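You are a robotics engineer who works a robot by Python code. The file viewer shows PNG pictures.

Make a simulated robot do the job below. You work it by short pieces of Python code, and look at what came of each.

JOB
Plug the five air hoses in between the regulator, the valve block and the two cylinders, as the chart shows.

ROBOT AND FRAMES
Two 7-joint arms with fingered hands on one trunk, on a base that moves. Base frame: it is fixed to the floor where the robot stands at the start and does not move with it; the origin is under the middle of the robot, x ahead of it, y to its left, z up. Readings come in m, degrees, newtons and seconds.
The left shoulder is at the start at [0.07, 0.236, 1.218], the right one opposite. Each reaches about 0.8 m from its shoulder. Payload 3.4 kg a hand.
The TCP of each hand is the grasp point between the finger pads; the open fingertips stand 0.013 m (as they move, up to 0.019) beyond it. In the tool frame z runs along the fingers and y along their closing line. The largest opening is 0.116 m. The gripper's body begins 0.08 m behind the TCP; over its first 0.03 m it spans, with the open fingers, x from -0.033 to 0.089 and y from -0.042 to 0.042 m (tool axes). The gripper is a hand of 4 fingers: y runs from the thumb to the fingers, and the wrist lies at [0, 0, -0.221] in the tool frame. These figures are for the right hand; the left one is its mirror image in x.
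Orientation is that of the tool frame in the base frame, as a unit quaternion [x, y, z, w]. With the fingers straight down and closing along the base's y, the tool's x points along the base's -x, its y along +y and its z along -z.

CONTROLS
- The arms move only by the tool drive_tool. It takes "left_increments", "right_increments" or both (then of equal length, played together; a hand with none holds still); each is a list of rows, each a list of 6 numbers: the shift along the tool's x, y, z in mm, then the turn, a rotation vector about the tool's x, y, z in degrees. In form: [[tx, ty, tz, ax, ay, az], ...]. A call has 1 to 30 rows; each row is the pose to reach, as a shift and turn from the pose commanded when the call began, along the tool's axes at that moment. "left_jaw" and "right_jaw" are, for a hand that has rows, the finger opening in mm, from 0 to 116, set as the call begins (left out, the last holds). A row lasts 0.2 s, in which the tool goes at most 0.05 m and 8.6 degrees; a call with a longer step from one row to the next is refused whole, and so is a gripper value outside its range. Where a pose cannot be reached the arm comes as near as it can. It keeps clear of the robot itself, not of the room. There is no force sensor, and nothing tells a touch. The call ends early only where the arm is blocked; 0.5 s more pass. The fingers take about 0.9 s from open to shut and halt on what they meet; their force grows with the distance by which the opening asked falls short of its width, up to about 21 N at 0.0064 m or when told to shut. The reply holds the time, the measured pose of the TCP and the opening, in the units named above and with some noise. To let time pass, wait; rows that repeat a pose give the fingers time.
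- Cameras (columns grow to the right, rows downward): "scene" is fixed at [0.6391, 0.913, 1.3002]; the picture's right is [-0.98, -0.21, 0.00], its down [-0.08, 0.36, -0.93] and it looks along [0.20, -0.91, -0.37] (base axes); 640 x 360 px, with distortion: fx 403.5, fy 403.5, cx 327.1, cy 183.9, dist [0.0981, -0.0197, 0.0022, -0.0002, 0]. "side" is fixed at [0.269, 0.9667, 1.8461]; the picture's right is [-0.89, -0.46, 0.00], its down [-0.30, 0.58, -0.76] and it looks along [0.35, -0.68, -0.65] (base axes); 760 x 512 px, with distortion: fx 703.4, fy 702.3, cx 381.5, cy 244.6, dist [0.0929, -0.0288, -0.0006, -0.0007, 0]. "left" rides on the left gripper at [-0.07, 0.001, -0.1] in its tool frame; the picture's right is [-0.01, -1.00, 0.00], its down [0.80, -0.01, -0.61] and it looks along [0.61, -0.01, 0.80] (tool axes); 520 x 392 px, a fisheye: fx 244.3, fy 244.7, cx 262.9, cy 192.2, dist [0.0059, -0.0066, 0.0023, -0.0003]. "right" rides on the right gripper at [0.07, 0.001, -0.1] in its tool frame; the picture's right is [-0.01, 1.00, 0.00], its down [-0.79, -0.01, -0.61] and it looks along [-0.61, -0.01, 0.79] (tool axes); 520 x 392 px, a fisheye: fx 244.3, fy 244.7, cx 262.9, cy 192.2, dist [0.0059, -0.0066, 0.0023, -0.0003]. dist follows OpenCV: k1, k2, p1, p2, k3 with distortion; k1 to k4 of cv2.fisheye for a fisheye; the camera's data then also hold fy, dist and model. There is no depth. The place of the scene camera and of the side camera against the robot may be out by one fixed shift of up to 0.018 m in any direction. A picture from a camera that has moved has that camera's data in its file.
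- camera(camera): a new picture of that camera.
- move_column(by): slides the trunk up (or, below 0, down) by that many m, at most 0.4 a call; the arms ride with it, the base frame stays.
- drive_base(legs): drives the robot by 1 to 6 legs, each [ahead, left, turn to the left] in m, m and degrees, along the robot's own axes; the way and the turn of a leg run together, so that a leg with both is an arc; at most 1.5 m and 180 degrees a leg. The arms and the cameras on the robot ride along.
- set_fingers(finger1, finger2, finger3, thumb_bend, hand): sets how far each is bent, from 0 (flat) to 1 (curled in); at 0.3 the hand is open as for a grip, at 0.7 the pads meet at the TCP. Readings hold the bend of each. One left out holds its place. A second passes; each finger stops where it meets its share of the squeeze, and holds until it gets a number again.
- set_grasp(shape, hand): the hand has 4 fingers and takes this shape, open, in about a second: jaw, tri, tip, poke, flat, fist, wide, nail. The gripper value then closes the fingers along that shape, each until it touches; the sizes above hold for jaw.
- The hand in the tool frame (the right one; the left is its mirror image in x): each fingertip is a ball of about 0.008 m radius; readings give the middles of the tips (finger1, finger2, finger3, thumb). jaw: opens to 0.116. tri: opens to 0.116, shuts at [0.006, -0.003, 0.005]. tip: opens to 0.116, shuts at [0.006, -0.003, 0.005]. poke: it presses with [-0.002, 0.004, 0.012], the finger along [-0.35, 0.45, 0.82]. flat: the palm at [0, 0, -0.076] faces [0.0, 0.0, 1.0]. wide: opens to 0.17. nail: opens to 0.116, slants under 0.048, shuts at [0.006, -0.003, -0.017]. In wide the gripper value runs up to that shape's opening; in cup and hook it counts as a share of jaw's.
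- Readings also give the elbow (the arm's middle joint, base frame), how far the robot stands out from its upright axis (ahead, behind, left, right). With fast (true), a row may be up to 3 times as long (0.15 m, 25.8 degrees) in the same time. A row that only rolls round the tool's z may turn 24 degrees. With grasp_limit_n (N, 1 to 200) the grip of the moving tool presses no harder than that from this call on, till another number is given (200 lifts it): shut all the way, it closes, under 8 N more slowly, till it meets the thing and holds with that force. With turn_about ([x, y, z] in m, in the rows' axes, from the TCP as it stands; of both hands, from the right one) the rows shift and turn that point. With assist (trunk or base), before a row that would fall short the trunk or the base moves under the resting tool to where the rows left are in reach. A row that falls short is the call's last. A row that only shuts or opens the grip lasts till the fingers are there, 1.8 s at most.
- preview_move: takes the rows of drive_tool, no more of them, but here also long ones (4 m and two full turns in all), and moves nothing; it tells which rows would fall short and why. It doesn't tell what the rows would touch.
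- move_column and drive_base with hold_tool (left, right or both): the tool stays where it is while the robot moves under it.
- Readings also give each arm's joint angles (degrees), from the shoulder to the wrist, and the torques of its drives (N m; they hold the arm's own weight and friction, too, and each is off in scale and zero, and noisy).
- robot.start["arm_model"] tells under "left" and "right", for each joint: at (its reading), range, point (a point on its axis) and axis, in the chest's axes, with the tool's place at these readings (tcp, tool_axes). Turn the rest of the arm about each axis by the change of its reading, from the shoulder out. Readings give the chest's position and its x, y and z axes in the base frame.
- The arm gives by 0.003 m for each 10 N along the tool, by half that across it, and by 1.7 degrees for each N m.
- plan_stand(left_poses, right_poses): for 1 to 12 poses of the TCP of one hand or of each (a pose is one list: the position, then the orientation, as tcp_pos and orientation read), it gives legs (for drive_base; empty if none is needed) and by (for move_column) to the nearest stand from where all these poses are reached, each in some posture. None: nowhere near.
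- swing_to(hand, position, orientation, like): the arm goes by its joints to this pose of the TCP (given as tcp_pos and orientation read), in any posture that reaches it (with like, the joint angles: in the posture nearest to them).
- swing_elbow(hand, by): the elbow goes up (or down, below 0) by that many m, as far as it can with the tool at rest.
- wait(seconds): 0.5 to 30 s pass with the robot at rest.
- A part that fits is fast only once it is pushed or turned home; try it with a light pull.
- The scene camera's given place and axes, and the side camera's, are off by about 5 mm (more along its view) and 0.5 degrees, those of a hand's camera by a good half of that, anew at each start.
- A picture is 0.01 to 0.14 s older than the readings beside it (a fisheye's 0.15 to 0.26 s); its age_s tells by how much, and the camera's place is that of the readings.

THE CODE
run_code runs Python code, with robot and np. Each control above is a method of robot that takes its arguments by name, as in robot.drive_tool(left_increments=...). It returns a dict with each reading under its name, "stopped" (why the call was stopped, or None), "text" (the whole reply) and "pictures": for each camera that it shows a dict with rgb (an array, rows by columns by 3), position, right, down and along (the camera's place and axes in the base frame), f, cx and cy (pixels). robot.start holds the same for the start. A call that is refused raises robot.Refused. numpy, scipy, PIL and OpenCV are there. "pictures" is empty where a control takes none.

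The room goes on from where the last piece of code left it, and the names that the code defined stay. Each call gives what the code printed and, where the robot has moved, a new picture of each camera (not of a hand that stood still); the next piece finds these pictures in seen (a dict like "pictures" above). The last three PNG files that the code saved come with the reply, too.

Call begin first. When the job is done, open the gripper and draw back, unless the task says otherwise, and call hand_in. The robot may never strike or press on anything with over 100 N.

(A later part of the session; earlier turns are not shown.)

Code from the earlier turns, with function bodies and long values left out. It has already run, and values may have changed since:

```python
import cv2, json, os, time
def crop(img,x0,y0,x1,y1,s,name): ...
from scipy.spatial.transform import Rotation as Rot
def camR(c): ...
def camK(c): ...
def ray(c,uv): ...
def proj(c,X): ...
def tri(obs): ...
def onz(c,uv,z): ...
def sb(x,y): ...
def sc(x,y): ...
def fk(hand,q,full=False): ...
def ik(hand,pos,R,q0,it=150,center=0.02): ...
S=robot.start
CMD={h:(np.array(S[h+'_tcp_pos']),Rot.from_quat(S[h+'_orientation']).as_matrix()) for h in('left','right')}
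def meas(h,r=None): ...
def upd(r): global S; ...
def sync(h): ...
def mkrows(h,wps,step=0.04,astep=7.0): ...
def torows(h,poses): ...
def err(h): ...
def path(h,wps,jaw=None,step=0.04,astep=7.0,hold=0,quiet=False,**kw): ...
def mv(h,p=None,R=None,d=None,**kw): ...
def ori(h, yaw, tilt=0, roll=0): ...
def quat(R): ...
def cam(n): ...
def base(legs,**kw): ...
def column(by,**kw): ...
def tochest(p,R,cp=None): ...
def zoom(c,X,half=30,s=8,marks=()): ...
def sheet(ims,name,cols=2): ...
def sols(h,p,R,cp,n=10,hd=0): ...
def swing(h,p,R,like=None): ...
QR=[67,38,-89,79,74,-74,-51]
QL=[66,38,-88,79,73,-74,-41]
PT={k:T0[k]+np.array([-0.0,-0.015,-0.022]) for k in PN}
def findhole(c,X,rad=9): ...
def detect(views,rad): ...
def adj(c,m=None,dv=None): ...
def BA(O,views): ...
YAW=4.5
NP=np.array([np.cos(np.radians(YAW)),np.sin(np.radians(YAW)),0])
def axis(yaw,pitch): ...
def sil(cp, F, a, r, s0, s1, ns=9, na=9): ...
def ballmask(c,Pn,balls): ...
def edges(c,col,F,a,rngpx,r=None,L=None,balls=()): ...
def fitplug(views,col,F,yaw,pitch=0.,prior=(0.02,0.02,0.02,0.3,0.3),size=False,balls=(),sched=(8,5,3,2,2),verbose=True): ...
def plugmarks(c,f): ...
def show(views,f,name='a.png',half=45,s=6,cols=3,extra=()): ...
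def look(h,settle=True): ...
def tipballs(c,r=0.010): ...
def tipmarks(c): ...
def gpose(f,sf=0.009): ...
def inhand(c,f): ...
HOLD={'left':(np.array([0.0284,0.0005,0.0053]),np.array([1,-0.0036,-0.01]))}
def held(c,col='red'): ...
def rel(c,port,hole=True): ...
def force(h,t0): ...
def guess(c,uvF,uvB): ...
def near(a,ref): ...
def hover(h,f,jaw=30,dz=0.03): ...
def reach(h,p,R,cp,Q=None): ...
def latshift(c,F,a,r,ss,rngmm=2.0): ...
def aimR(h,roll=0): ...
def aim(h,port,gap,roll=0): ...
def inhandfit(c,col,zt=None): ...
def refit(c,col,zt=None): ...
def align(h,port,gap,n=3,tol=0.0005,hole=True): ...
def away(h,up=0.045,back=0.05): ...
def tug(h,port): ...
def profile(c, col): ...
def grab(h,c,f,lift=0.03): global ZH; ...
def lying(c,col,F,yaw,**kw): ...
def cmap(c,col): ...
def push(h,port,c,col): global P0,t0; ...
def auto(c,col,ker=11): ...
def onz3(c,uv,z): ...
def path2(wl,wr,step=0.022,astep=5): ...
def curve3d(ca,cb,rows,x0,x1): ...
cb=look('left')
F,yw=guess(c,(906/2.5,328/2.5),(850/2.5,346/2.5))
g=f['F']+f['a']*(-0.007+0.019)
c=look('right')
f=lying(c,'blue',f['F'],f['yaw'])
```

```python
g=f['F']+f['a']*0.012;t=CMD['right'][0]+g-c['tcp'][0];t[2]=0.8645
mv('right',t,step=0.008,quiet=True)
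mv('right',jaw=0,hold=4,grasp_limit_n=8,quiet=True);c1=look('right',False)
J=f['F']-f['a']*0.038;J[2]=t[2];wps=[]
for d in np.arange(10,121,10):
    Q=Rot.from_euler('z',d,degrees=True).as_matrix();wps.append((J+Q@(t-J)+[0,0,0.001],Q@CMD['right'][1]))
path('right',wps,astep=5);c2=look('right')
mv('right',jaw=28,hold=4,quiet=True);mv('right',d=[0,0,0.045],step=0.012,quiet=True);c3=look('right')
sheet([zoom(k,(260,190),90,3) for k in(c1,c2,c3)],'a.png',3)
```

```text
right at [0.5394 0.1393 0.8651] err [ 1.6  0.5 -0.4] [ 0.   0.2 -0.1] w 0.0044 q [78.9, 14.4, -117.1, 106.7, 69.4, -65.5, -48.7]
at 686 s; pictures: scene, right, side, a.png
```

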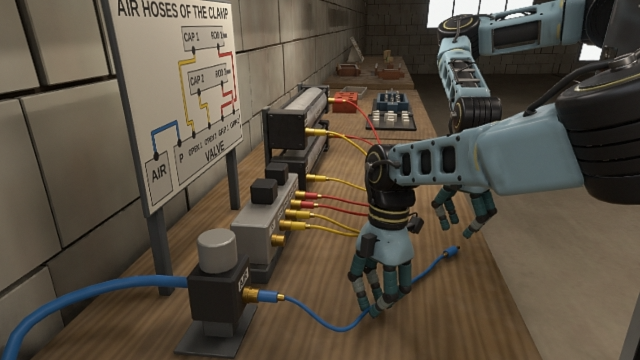

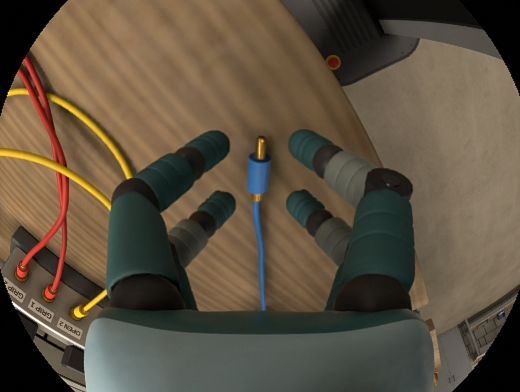

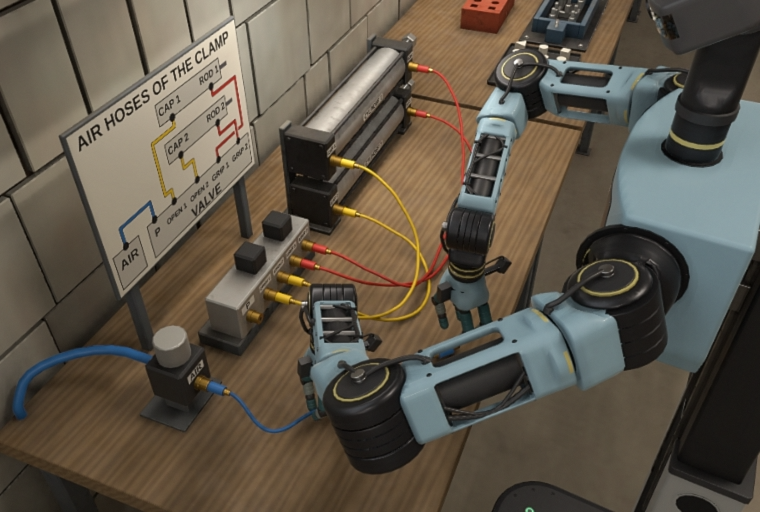

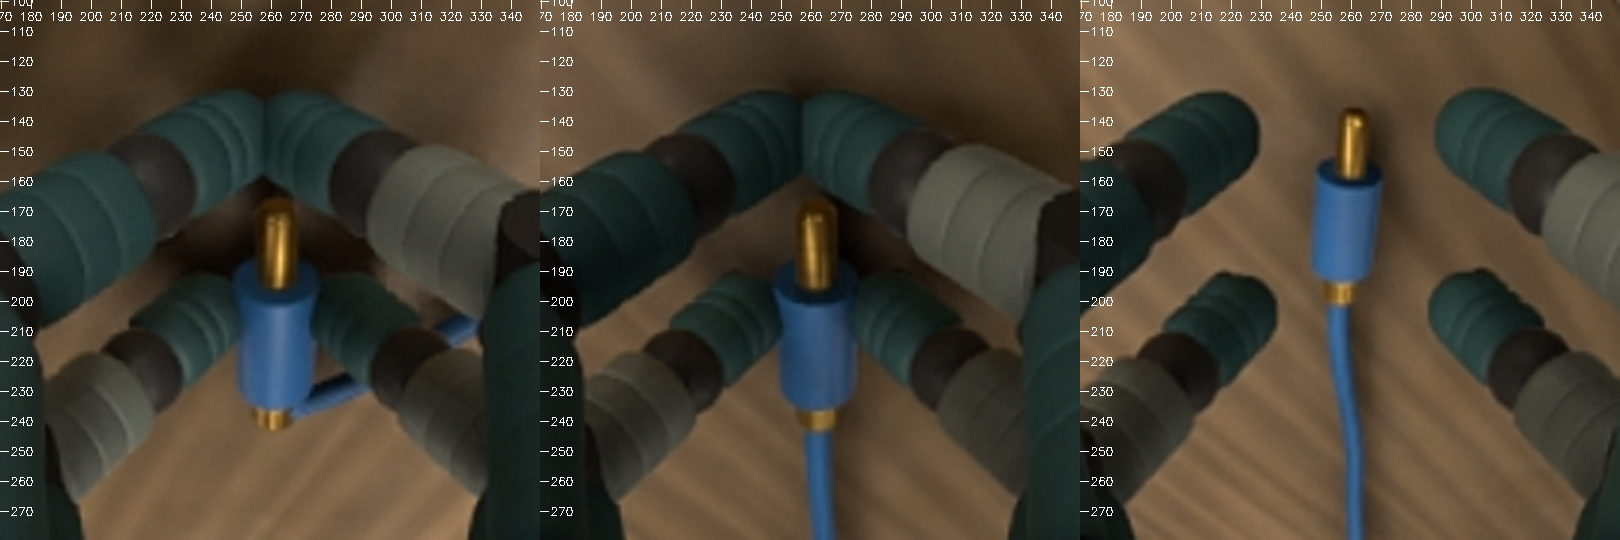

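```python
F,yw=guess(c3,(260,156),(257,190));f=lying(c3,'blue',F,yw);f['yaw']=near(f['yaw'],-120)
g=gpose(f)
path('right',[(g+[0,-0.01,0.05],ori('right',-30)),(g+[0,0,0.04],ori('right',f['yaw']))],jaw=30)
c,f=hover('right',f)
def reach2(h,p,R,b,cz,Q=None):
    C=Rot.from_euler('z',b[2],degrees=True).as_matrix();q,e,ea,m=ik(h,C.T@(np.array(p)-[b[0],b[1],cz]),C.T@R,Q or(QR if h=='right' else QL));return np.round(q),round(e*1000,1),round(m)
for b in([0.33,0.17,20],[0.33,0.15,25],[0.35,0.17,15],[0.33,0.2,0]):
    print(b,reach2('right',[0.835,0.286,0.922],ori('right',YAW),b,1.27),reach2('right',g+[0,0,0.05],ori('right',f['yaw']),b,1.27,[70,10,-100,110,65,-80,130]))
```

```text
blue F [0.5477 0.1515 0.8588] yaw -127.4 pitch 0.0 r,L  n [27] rms 0.31 sd [0.2 0.2 0. ] [0.5 0. ]
right at [0.5659 0.174  0.903 ] err [ 1.2  0.2 -1. ] [-0.  -0.3 -0.1] w 0.03 q [65.6, 13.6, -96.1, 101.1, 63.9, -83.6, 127.9]
blue F [0.5484 0.1504 0.8588] yaw -127.4 pitch -0.0 r,L  n [30] rms 0.34 sd [0.1 0.1 0. ] [0.5 0. ]
blue F [0.5478 0.1495 0.8588] yaw -127.7 pitch -0.0 r,L  n [30] rms 0.31 sd [0.1 0.1 0. ] [0.5 0. ]
left to go [  0.4  -0.2 -30.5] [64.7, 13.7, -96.8, 100.6, 62.9, -82.7, 127.7]
[0.33, 0.17, 20] (array([ 73.,  19., -89.,  74.,  76., -82., -18.]), np.float64(0.0), 33) (array([  36.,   37.,  -79.,  138.,   43., -104.,  149.]), np.float64(0.1), 6)
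[0.33, 0.15, 25] (array([ 73.,  23., -89.,  77.,  76., -81., -15.]), np.float64(0.0), 34) (array([  31.,   36.,  -75.,  138.,   41., -107.,  151.]), np.float64(0.1), 6)
[0.35, 0.17, 15] (array([ 74.,  12., -90.,  72.,  76., -82., -18.]), np.float64(0.0), 33) (array([  39.,   31.,  -84.,  137.,   43., -105.,  150.]), np.float64(0.1), 7)
[0.33, 0.2, 0] (array([ 72., -13., -87.,  43.,  73., -82., -38.]), np.float64(0.1), 10) (array([ 56.,  25., -94., 129.,  55., -95., 141.]), np.float64(0.1), 15)
at 695 s; pictures: scene, right, side, a.png
```

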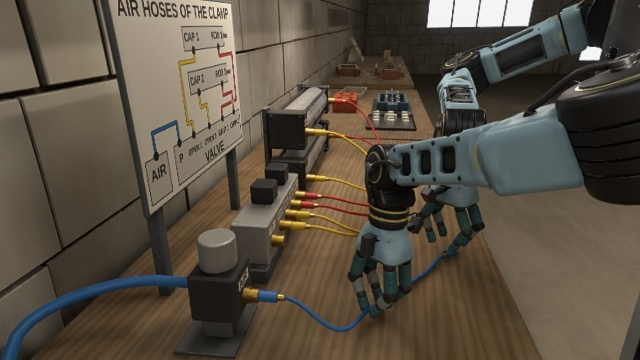

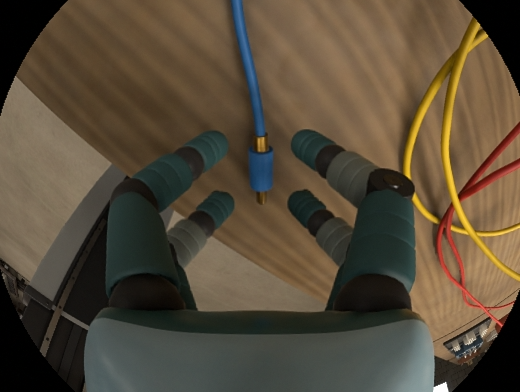

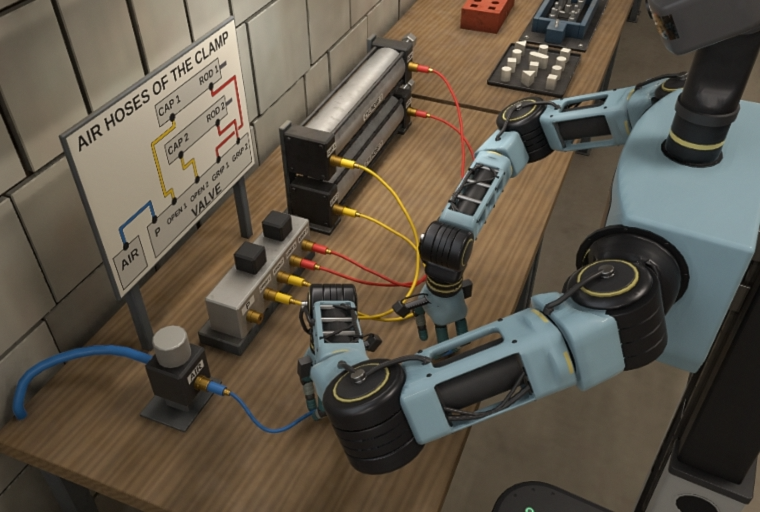

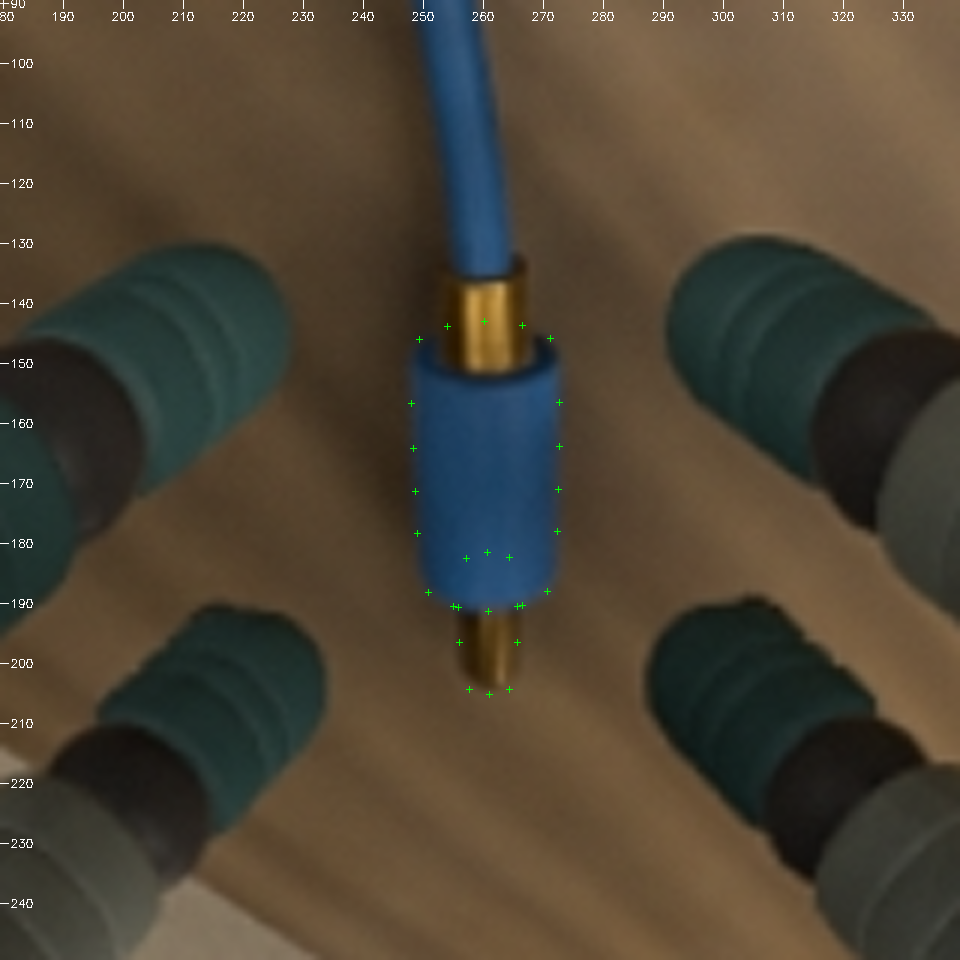

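```python
c=grab('right',c,f,lift=0.008);os.rename('a.png','b.png')
mv('left',jaw=40,hold=3,quiet=True);mv('left',d=[0,0,0.10],step=0.025,quiet=True)
mv('left',[0.58,0.46,1.10],ori('left',20),quiet=True)
path('right',[([0.585,0.20,0.92],ori('right',-110)),([0.64,0.235,0.97],ori('right',-65))],step=0.02,astep=5)
base([[0.098,0.017,0],[0,0,18]],hold_tool='right')
c=look('right');print(profile(c,'blue'));sheet([zoom(c,(260,200),50,7)],'a.png',1)
```

```text
blue F [0.5482 0.1498 0.8588] yaw -127.9 pitch -0.0 r,L  n [31] rms 0.36 sd [0.1 0.1 0. ] [0.4 0. ]
last [ 0.3 -0.1 -3.5]
right at [0.566  0.1719 0.8703] err [ 1.5  0.2 -0.3] [ 0.4 -0.1 -0. ] w 0.0027 q [62.2, 13.4, -98.0, 97.6, 60.7, -80.0, 126.1]
[[0.019, 0.0104, 0.0049], [-0.0197, 0.0135, 0.0055], [-0.019, -0.0138, 0.0054], [0.0181, -0.0086, 0.0044]]
blue F [ 0.0284  0.0009 -0.0055] yaw 0.6 pitch -0.0 r,L  n [18] rms 0.37 sd [0.1 0.2 0. ] [0.5 0. ]
tip shift 0.25 mm (score 1.89) hold (array([-0.0284,  0.0008,  0.0055]), array([-1.    ,  0.0032, -0.0002]))
(223.6, 25.7) (223.5, 25.3)
right at [0.6412 0.2357 0.9704] err [1.2 0.7 0.4] [ 0.   0.  -0.1] w 0.0026 q [76.8, -0.9, -92.4, 78.0, 77.4, -85.1, 54.9]
base [0.3211, 0.1646, 17.9] [0.3212, 0.1634, 1.2868] [0.5645, 0.5702, 1.1009] [0.6399, 0.235, 0.9693]
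(222.2, 22.3)
at 718 s; pictures: scene, right, left, side, b.png, a.png
```

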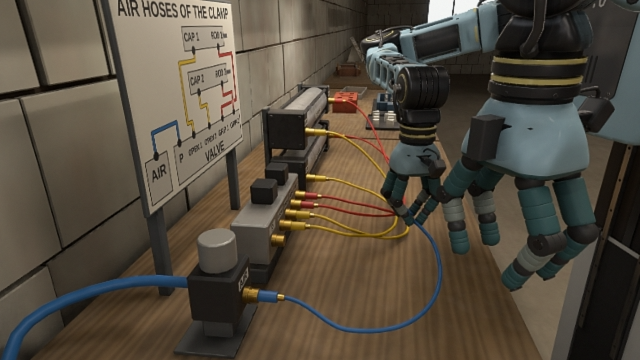

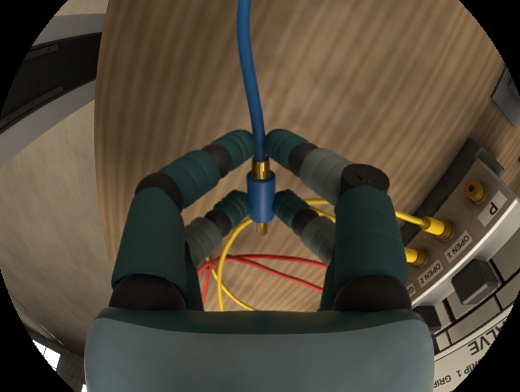

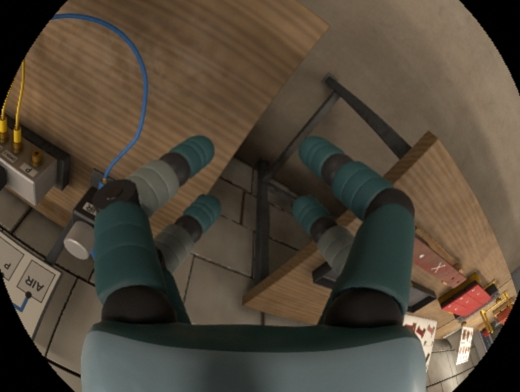

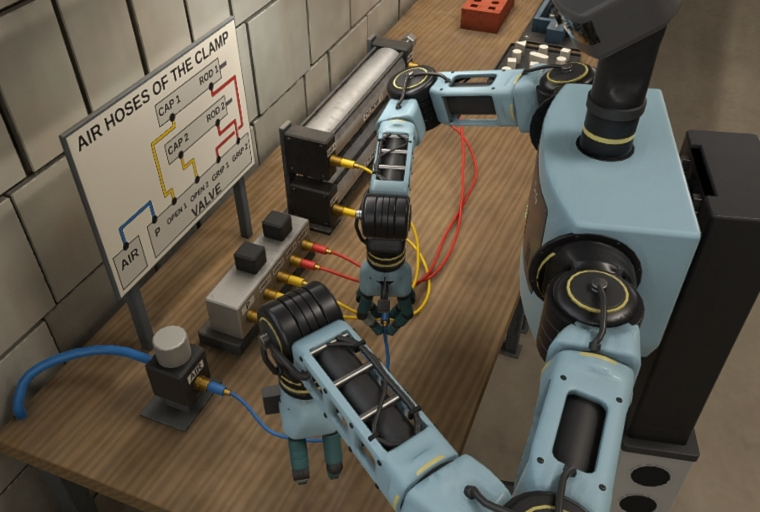

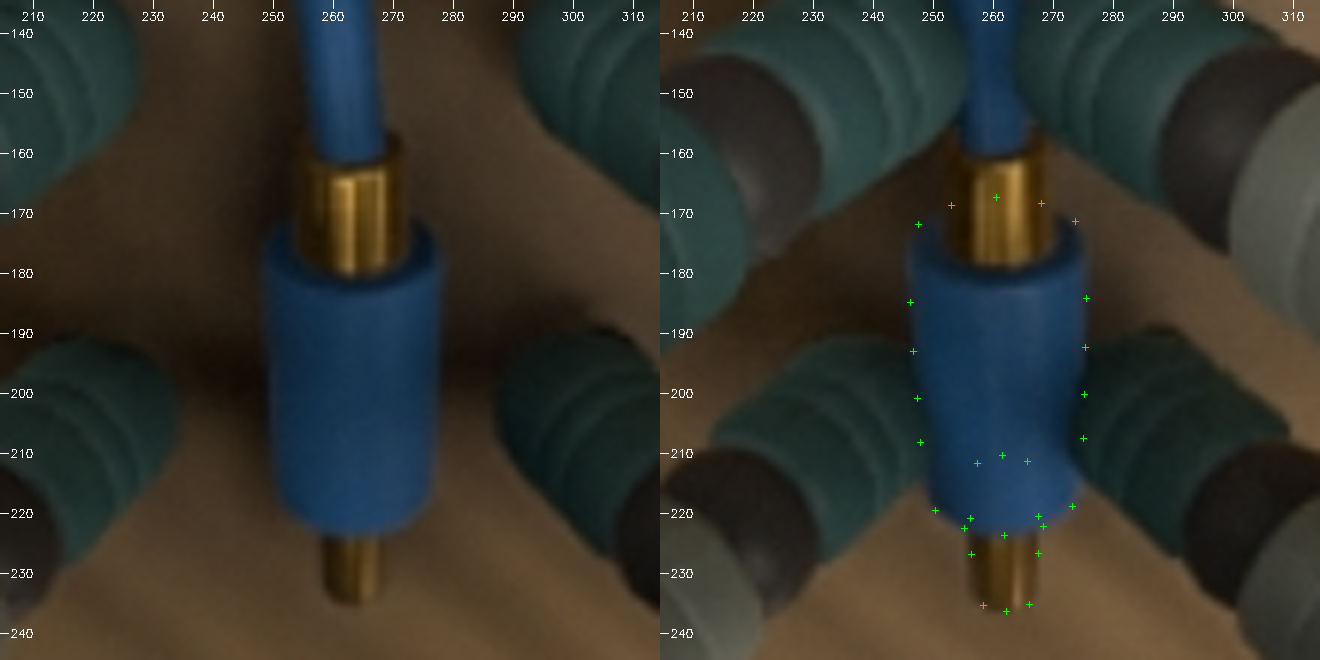

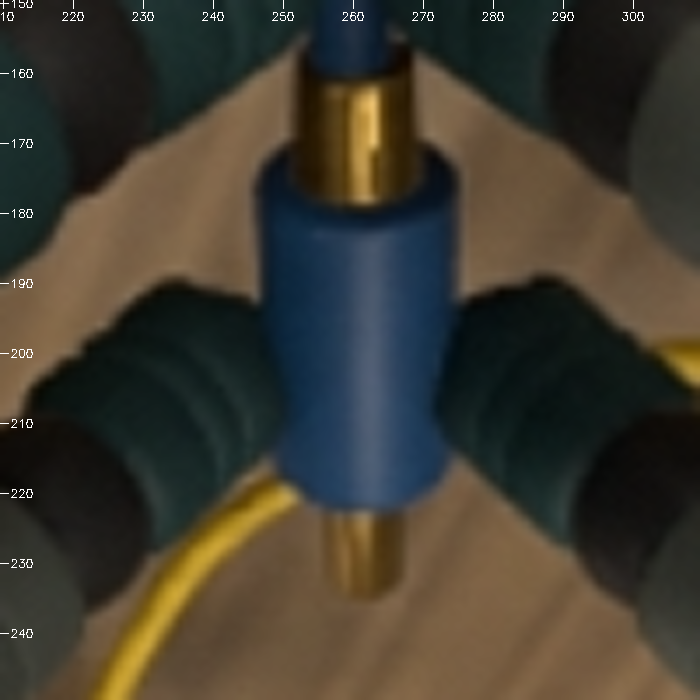

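```python
HOLD['right']=(np.array([-0.0283,0.0006,0.0060]),np.array([-1,0.0,0.0]))
p,R=aim('right','P',0.03)
path('right',[([0.72,0.265,0.96],ori('right',-20)),(p+[-0.01,0,0.012],R),(p,R)],step=0.02,astep=5)
cb=look('right');rel(cb,'P');print(profile(cb,'blue'))
sheet([zoom(cb,(260,220),50,9,plugmarks(cb,held(cb))+[PT['P']])],'a.png',1)
```

```text
code29:24: RuntimeWarning: invalid value encountered in divide
  return Rot.from_rotvec(v/np.linalg.norm(v)*np.arcsin(np.linalg.norm(v))).as_matrix()@R
numpy/linalg/_linalg.py:2431: RuntimeWarning: invalid value encountered in det
  r = _umath_linalg.det(a, signature=signature)
Traceback (most recent call last):
  File "code82", line 4, in <module>
    path('right',[([0.72,0.265,0.96],ori('right',-20)),(p+[-0.01,0,0.012],R),(p,R)],step=0.02,astep=5)
    ~~~~^^^^^^^^^^^^^^^^^^^^^^^^^^^^^^^^^^^^^^^^^^^^^^^^^^^^^^^^^^^^^^^^^^^^^^^^^^^^^^^^^^^^^^^^^^^^^^
  File "code4", line 20, in path
    poses=mkrows(h,wps,step,astep);poses+= [poses[-1]]*hold
  File "code4", line 8, in mkrows
    rv=Rot.from_matrix(Rp.T@R).as_rotvec()
       ~~~~~~~~~~~~~~~^^^^^^^^
numpy.linalg.LinAlgError: SVD did not converge
at 718 s; pictures: none, as the robot has not moved
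```

```python
def aimR(h,roll=0):
    R=ori(h,YAW,0,roll);a=R@HOLD[h][1];a=a/np.linalg.norm(a)
    return Rot.from_rotvec(np.cross(a,NP)).as_matrix()@R
p,R=aim('right','P',0.03)
path('right',[([0.72,0.265,0.96],ori('right',-20)),(p+[-0.01,0,0.012],R),(p,R)],step=0.02,astep=5)
cb=look('right');rel(cb,'P');print(profile(cb,'blue'))
sheet([zoom(cb,(260,220),50,9,plugmarks(cb,held(cb))+[PT['P']])],'a.png',1)
```

```text
right at [0.7889 0.2819 0.9216] err [ 1.1  0.4 -0.5] [-0.2 -0.1 -0. ] w 0.0026 q [76.4, 16.5, -97.4, 79.7, 78.6, -76.8, -11.2]
tip-port (along,left,up) mm [-29.2  -0.7  -0. ] yaw -0.1 pitch 0.3 hole off [0.2 1.1 0.2]
(222.3, 26.2)
at 723 s; pictures: scene, right, side, a.png
```

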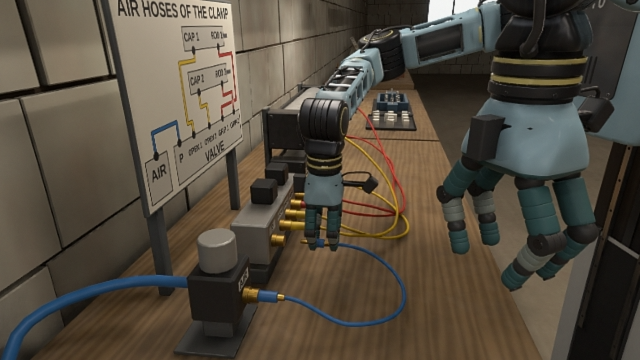

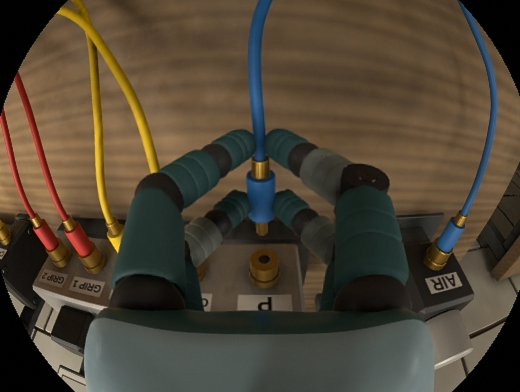

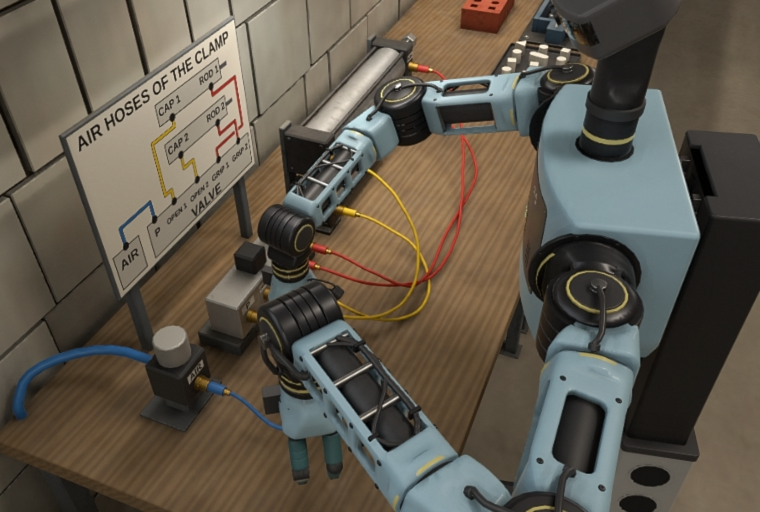

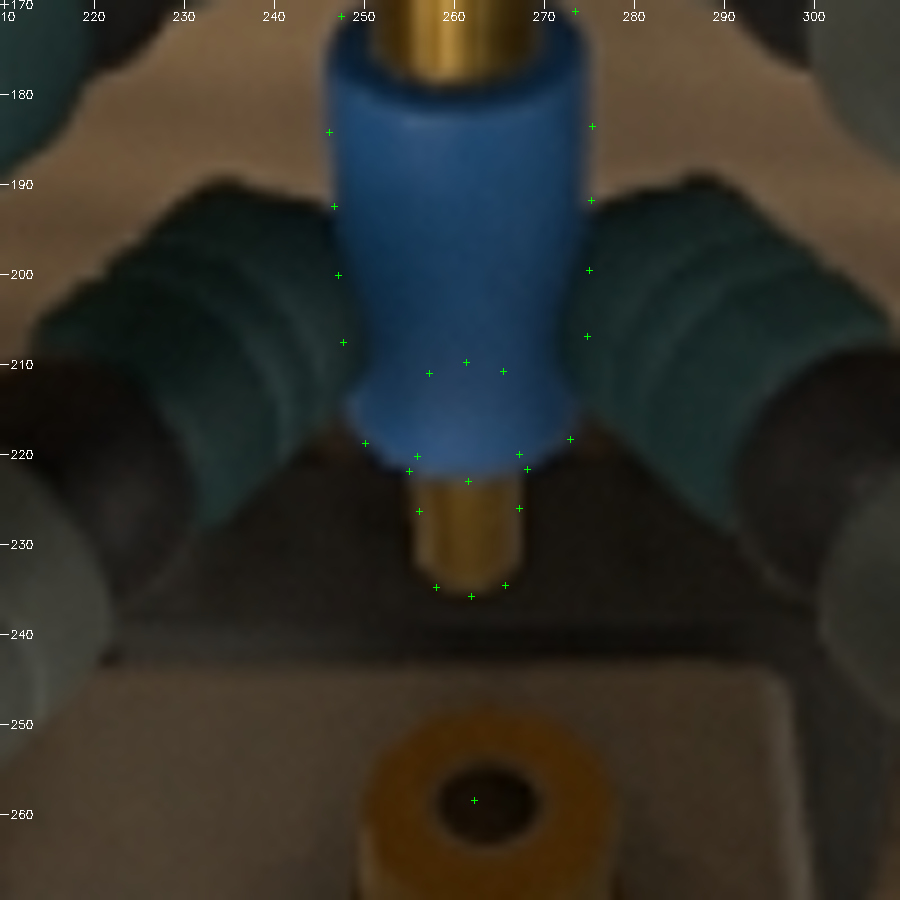

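```python
mv('right',*aim('right','P',0.013),step=0.01)
c=align('right','P',0.012,3)
```

```text
right at [0.8047 0.2829 0.9223] err [-0.   0.   0.2] [-0.2 -0.1 -0. ] w 0.0026 q [76.2, 15.4, -96.8, 75.3, 79.2, -76.8, -14.5]
tip-port (along,left,up) mm [-13.1  -0.7   0.3] yaw -0.1 pitch 0.3 hole off [0.3 1.5 0.4]
tip-port (along,left,up) mm [-11.6  -0.4   0.3] yaw -0.1 pitch 0.3 hole off [0.5 1.4 0.5]
at 729 s; pictures: scene, right, side
```

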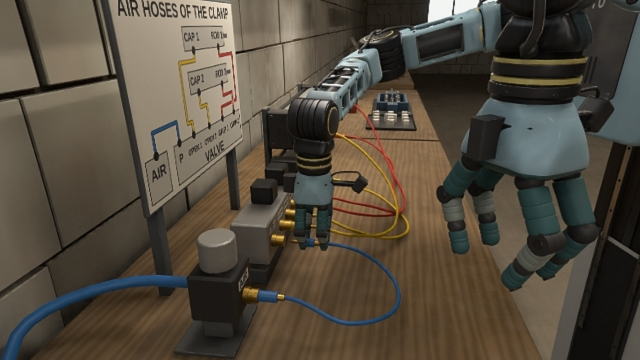

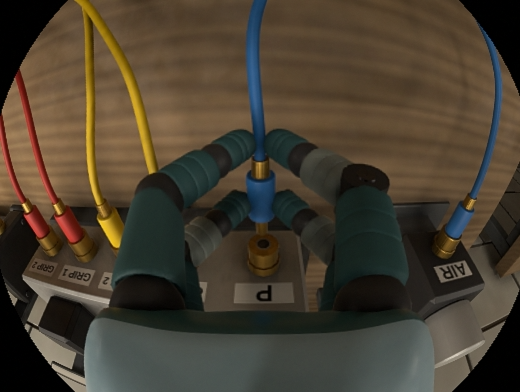

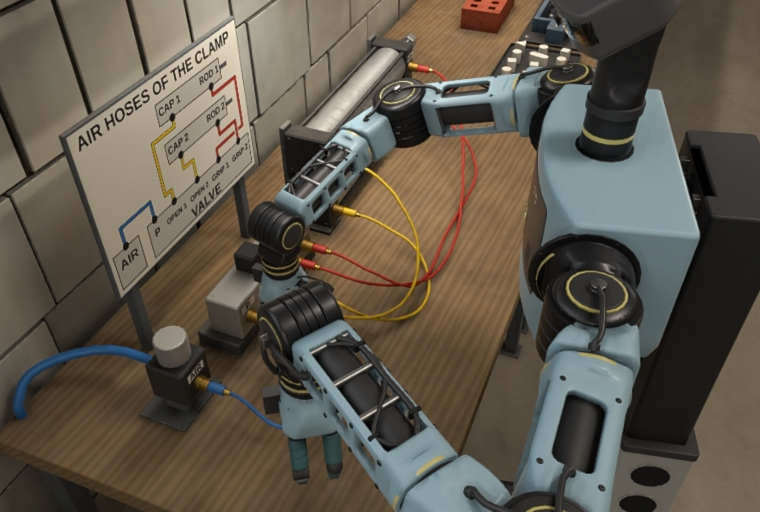

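```python
print(push('right','P',c,'blue'))
```

```text
tip-port (along,left,up) mm [-11.2   0.8   0.7] yaw -0.1 pitch 0.3 
tip-port (along,left,up) mm [1.2 0.2 1.8] yaw -0.1 pitch 0.2 
   cmd 0.002 lag [-0.1 -0.4  1.3] F [ 0.5 -0.5  1.2] (222.2, 26.2)
tip-port (along,left,up) mm [3.5 0.6 0.9] yaw -0.0 pitch 0.2 
   cmd 0.0045 lag [-0.4 -0.1  0.5] F [ 1.1 -0.3  1.5] (222.2, 26.4)
tip-port (along,left,up) mm [6.1 0.9 0.5] yaw 0.0 pitch 0.1 
   cmd 0.008 lag [-1.2  0.2  0.1] F [ 5.  -0.7  1.6] (221.9, 25.1)
tip-port (along,left,up) mm [9.6 1.5 0.3] yaw -0.0 pitch 0.2 
   cmd 0.012 lag [-1.7  0.8 -0.2] F [ 4.3 -0.9  0.6] (222.0, 25.4)
tip-port (along,left,up) mm [12.5  0.7  0.4] yaw 0.1 pitch -0.0 
   cmd 0.018 lag [-4.8 -0.1  0.1] F [13.7 -0.4 -0.9] (221.7, 25.6)
tip-port (along,left,up) mm [17.   0.9  1. ] yaw 0.2 pitch -0.0 
   cmd 0.021 lag [-3.4  0.1  0.6] F [11.8 -1.8  0.8] (222.2, 23.9)
tip-port (along,left,up) mm [17.4  1.   1. ] yaw 0.2 pitch -0.0 
   cmd 0.023 lag [-4.9  0.2  0.7] F [13.9  0.9 -1. ] (222.2, 23.6)
(True, 0.023, array([0.0174, 0.001 , 0.001 ]))
at 736 s; pictures: scene, right, side, a.png
```

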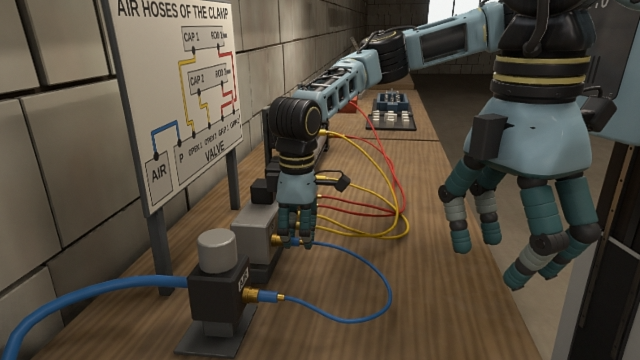

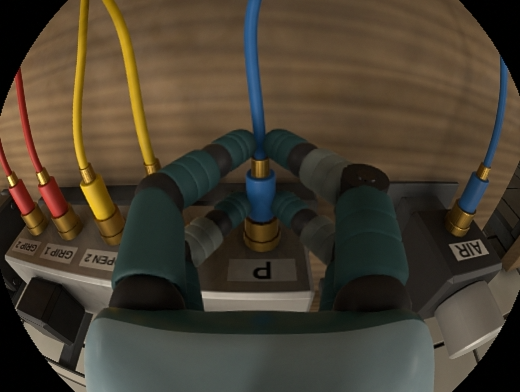

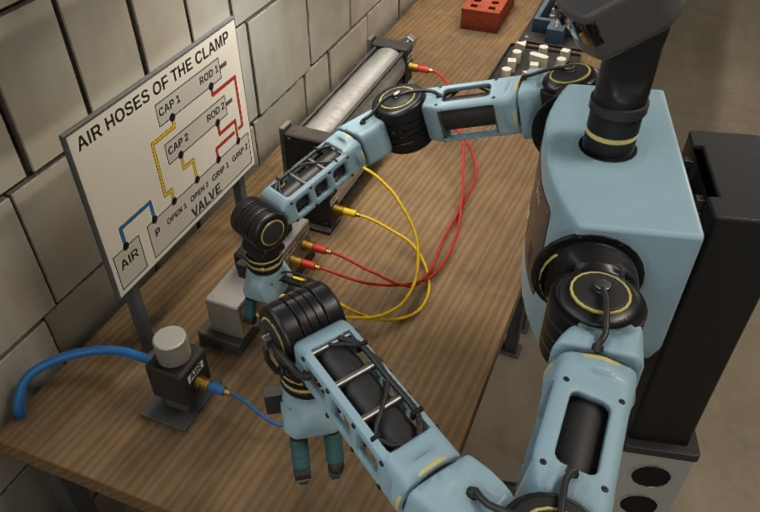

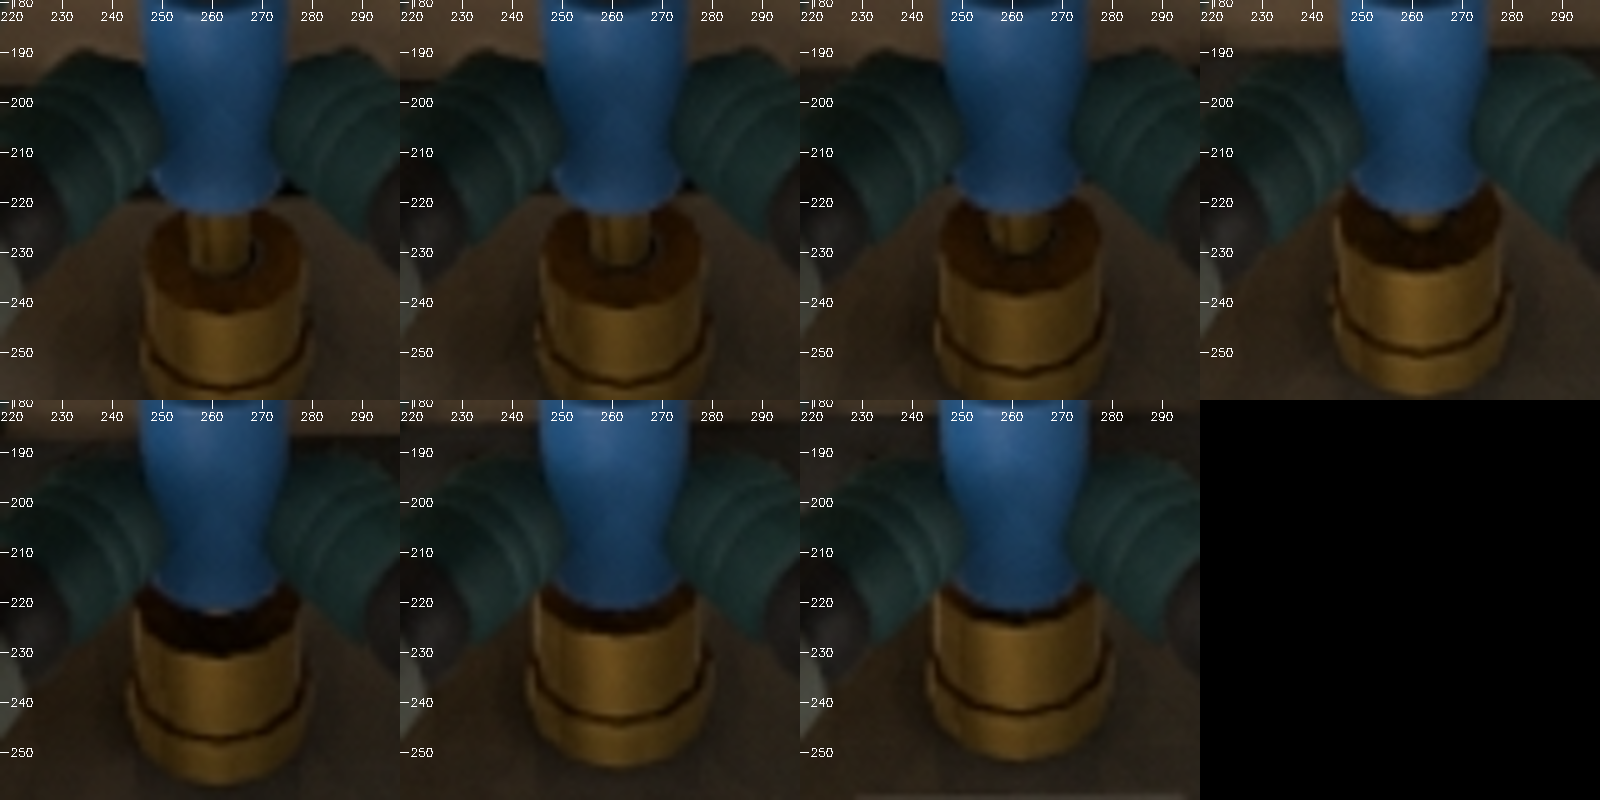

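```python
tug('right','P'); away('right')
```

```text
tip-port (along,left,up) mm [16.7  0.7  0.5] yaw -0.0 pitch 0.2 
   cmd 0 lag [-1.   0.1  0. ] F [ 4.2 -2.5  0.4]
tip-port (along,left,up) mm [16.4  0.5  1.6] yaw 0.0 pitch 0.4 
   cmd -0.004 lag [ 2.7 -0.2  1. ] F [-4.5 -3.3  1.6]
tip-port (along,left,up) mm [17.1  1.   0.8] yaw 0.1 pitch 0.3 
   cmd -0.0005 lag [-0.1  0.3  0.3] F [ 2.  -2.9 -1.1]
at 745 s; pictures: scene, right, side, b.png
```

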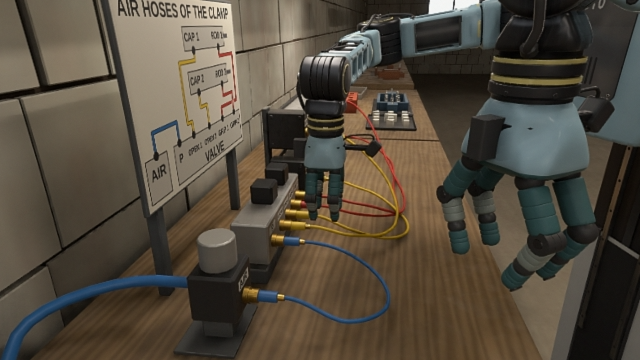

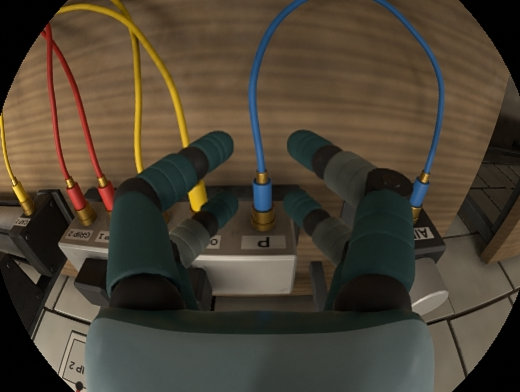

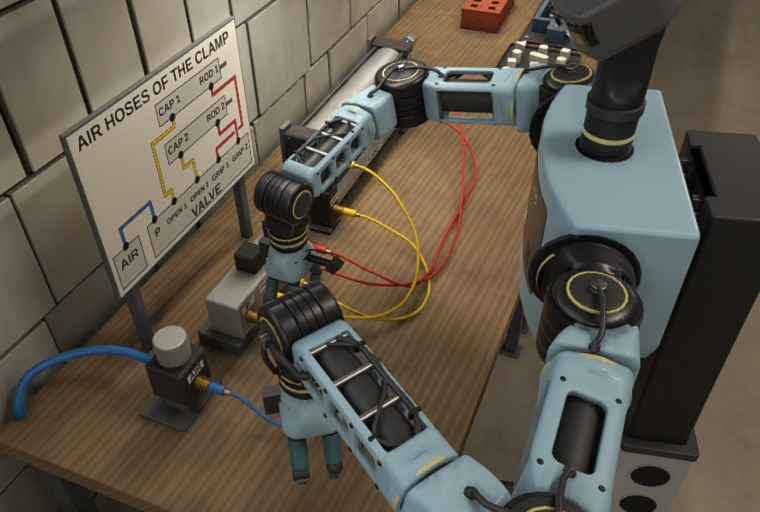

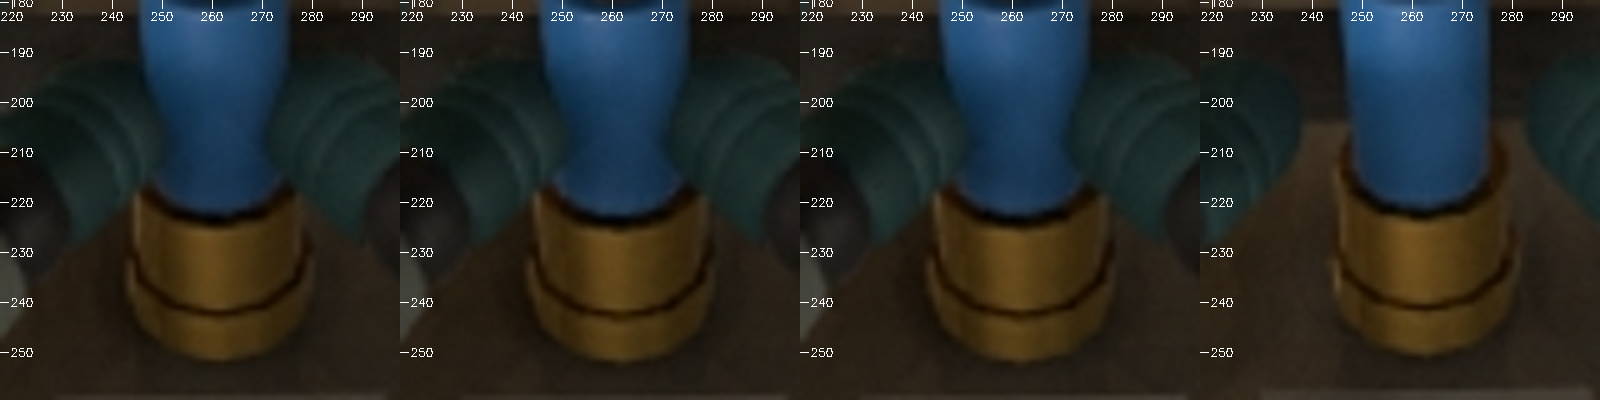

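```python
print(CMD['right'][0],CMD['left'][0]); print({k:np.round(v,3) for k,v in PT.items()})
print([k for k in S.keys()])
cP=look('right')
```

```text
[0.7849 0.282  0.9874] [0.5645 0.5702 1.1009]
{'AIR': array([0.849, 0.448, 0.916]), 'P': array([0.862, 0.288, 0.916]), 'O1': array([0.867, 0.228, 0.916]), 'O2': array([0.87 , 0.179, 0.917]), 'G1': array([0.874, 0.129, 0.917]), 'G2': array([0.878, 0.079, 0.917]), 'C1': array([ 0.889, -0.062,  1.031]), 'C2': array([ 0.89 , -0.063,  0.906]), 'R1': array([ 0.926, -0.507,  1.031]), 'R2': array([ 0.926, -0.507,  0.905])}
['stopped', 'text', 'time_s', 'left_tcp_pos', 'left_orientation', 'left_width', 'left_shape', 'left_bend', 'left_fingertips', 'left_joint angles', 'left_joint torques', 'left_elbow', 'right_tcp_pos', 'right_orientation', 'right_width', 'right_shape', 'right_bend', 'right_fingertips', 'right_joint angles', 'right_joint torques', 'right_elbow', "right joints allow a turn about the tool's z of", 'trunk travel left (down, up)', 'robot x, y, heading', 'stands out', 'chest position', 'chest axes', 'pictures']
at 745 s; pictures: scene, side
```

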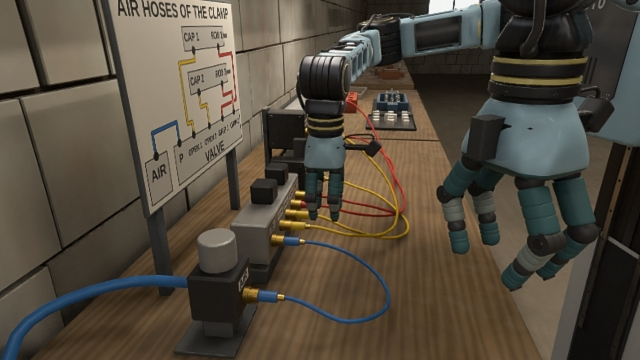

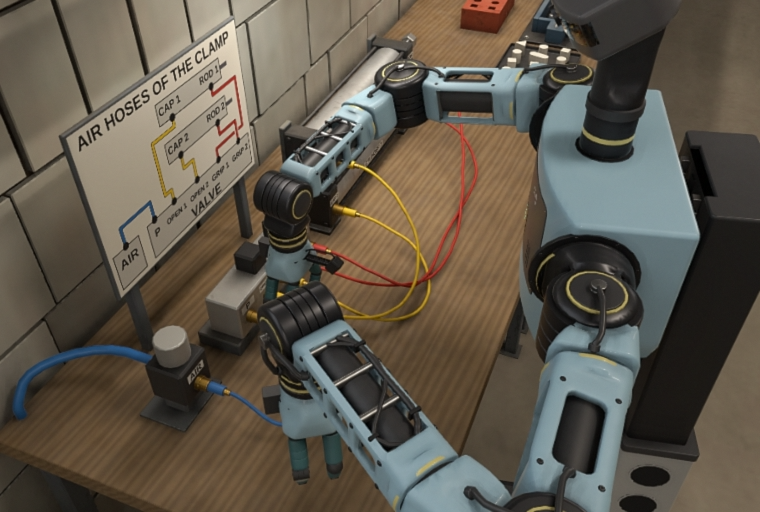

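```python
pP=CMD['right'][0].copy()
mv('right',d=PT['AIR']-PT['P'],step=0.025)
cA=look('right')
sheet([zoom(cP,PT['P'],30,10),zoom(cA,PT['AIR'],30,10)],'a.png',2)
```

```text
right at [0.7736 0.4336 0.9869] err [ 1.2 -8.4 -0.8] [ 0.2 -0.1 -0. ] w 0.0259 q [80.0, -21.6, -90.6, 31.2, 82.4, -83.4, -23.2]
at 749 s; pictures: scene, right, side, a.png
```

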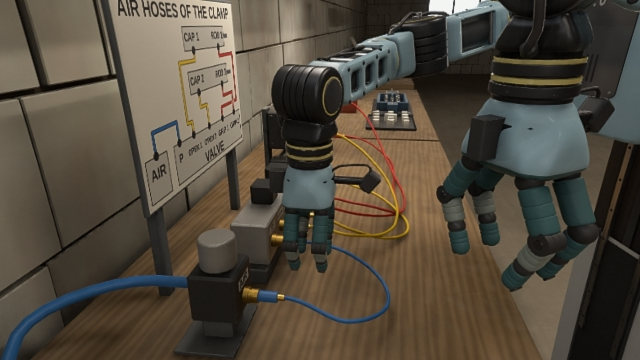

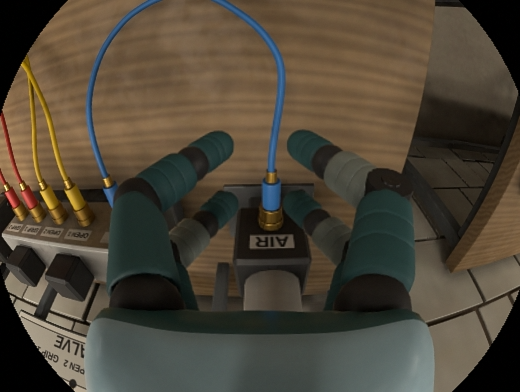

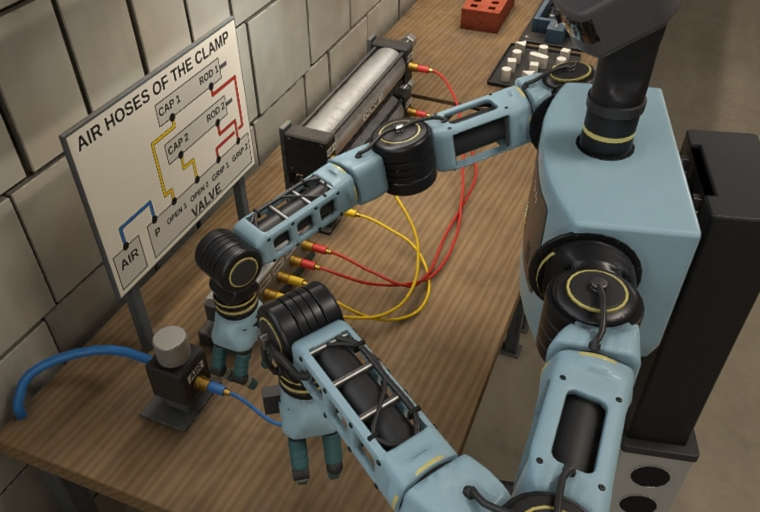

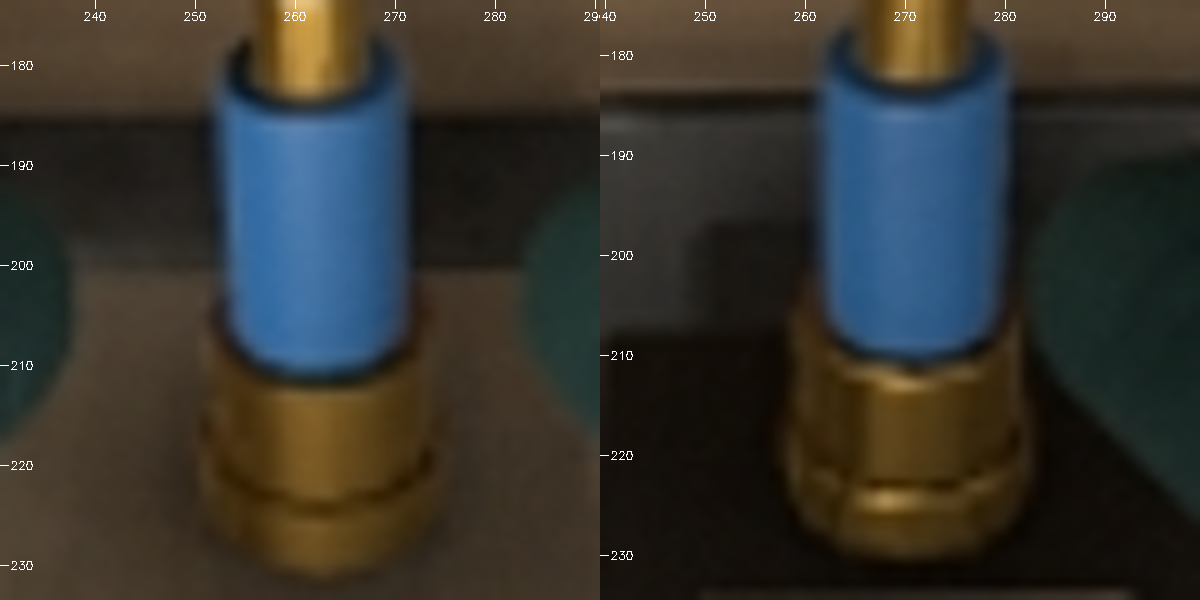

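```python
sync('right')
mv('right',pP+np.array([0,0,0.02]),step=0.025)
mv('right',pP+np.array([0,0,0.035])+(PT['O2']+PT['G1'])/2-PT['P'],step=0.025,jaw=100)
cV=look('right')
sheet([zoom(cV,PT[k],30,7) for k in('G2','G1','O2','O1')],'a.png',4)
```

```text
right at [0.7841 0.2829 1.0081] err [-0.8  0.9  0.7] [ 0.  -0.   0.1] w 0.0259 q [81.8, 19.2, -89.7, 86.6, 82.3, -87.0, -9.0]
right at [0.7957 0.1476 1.0247] err [ 0.3 -0.   1.7] [0. 0. 0.] w 0.1005 q [82.3, 46.6, -88.3, 108.3, 83.7, -87.7, -14.8]
at 754 s; pictures: scene, right, side, a.png
```

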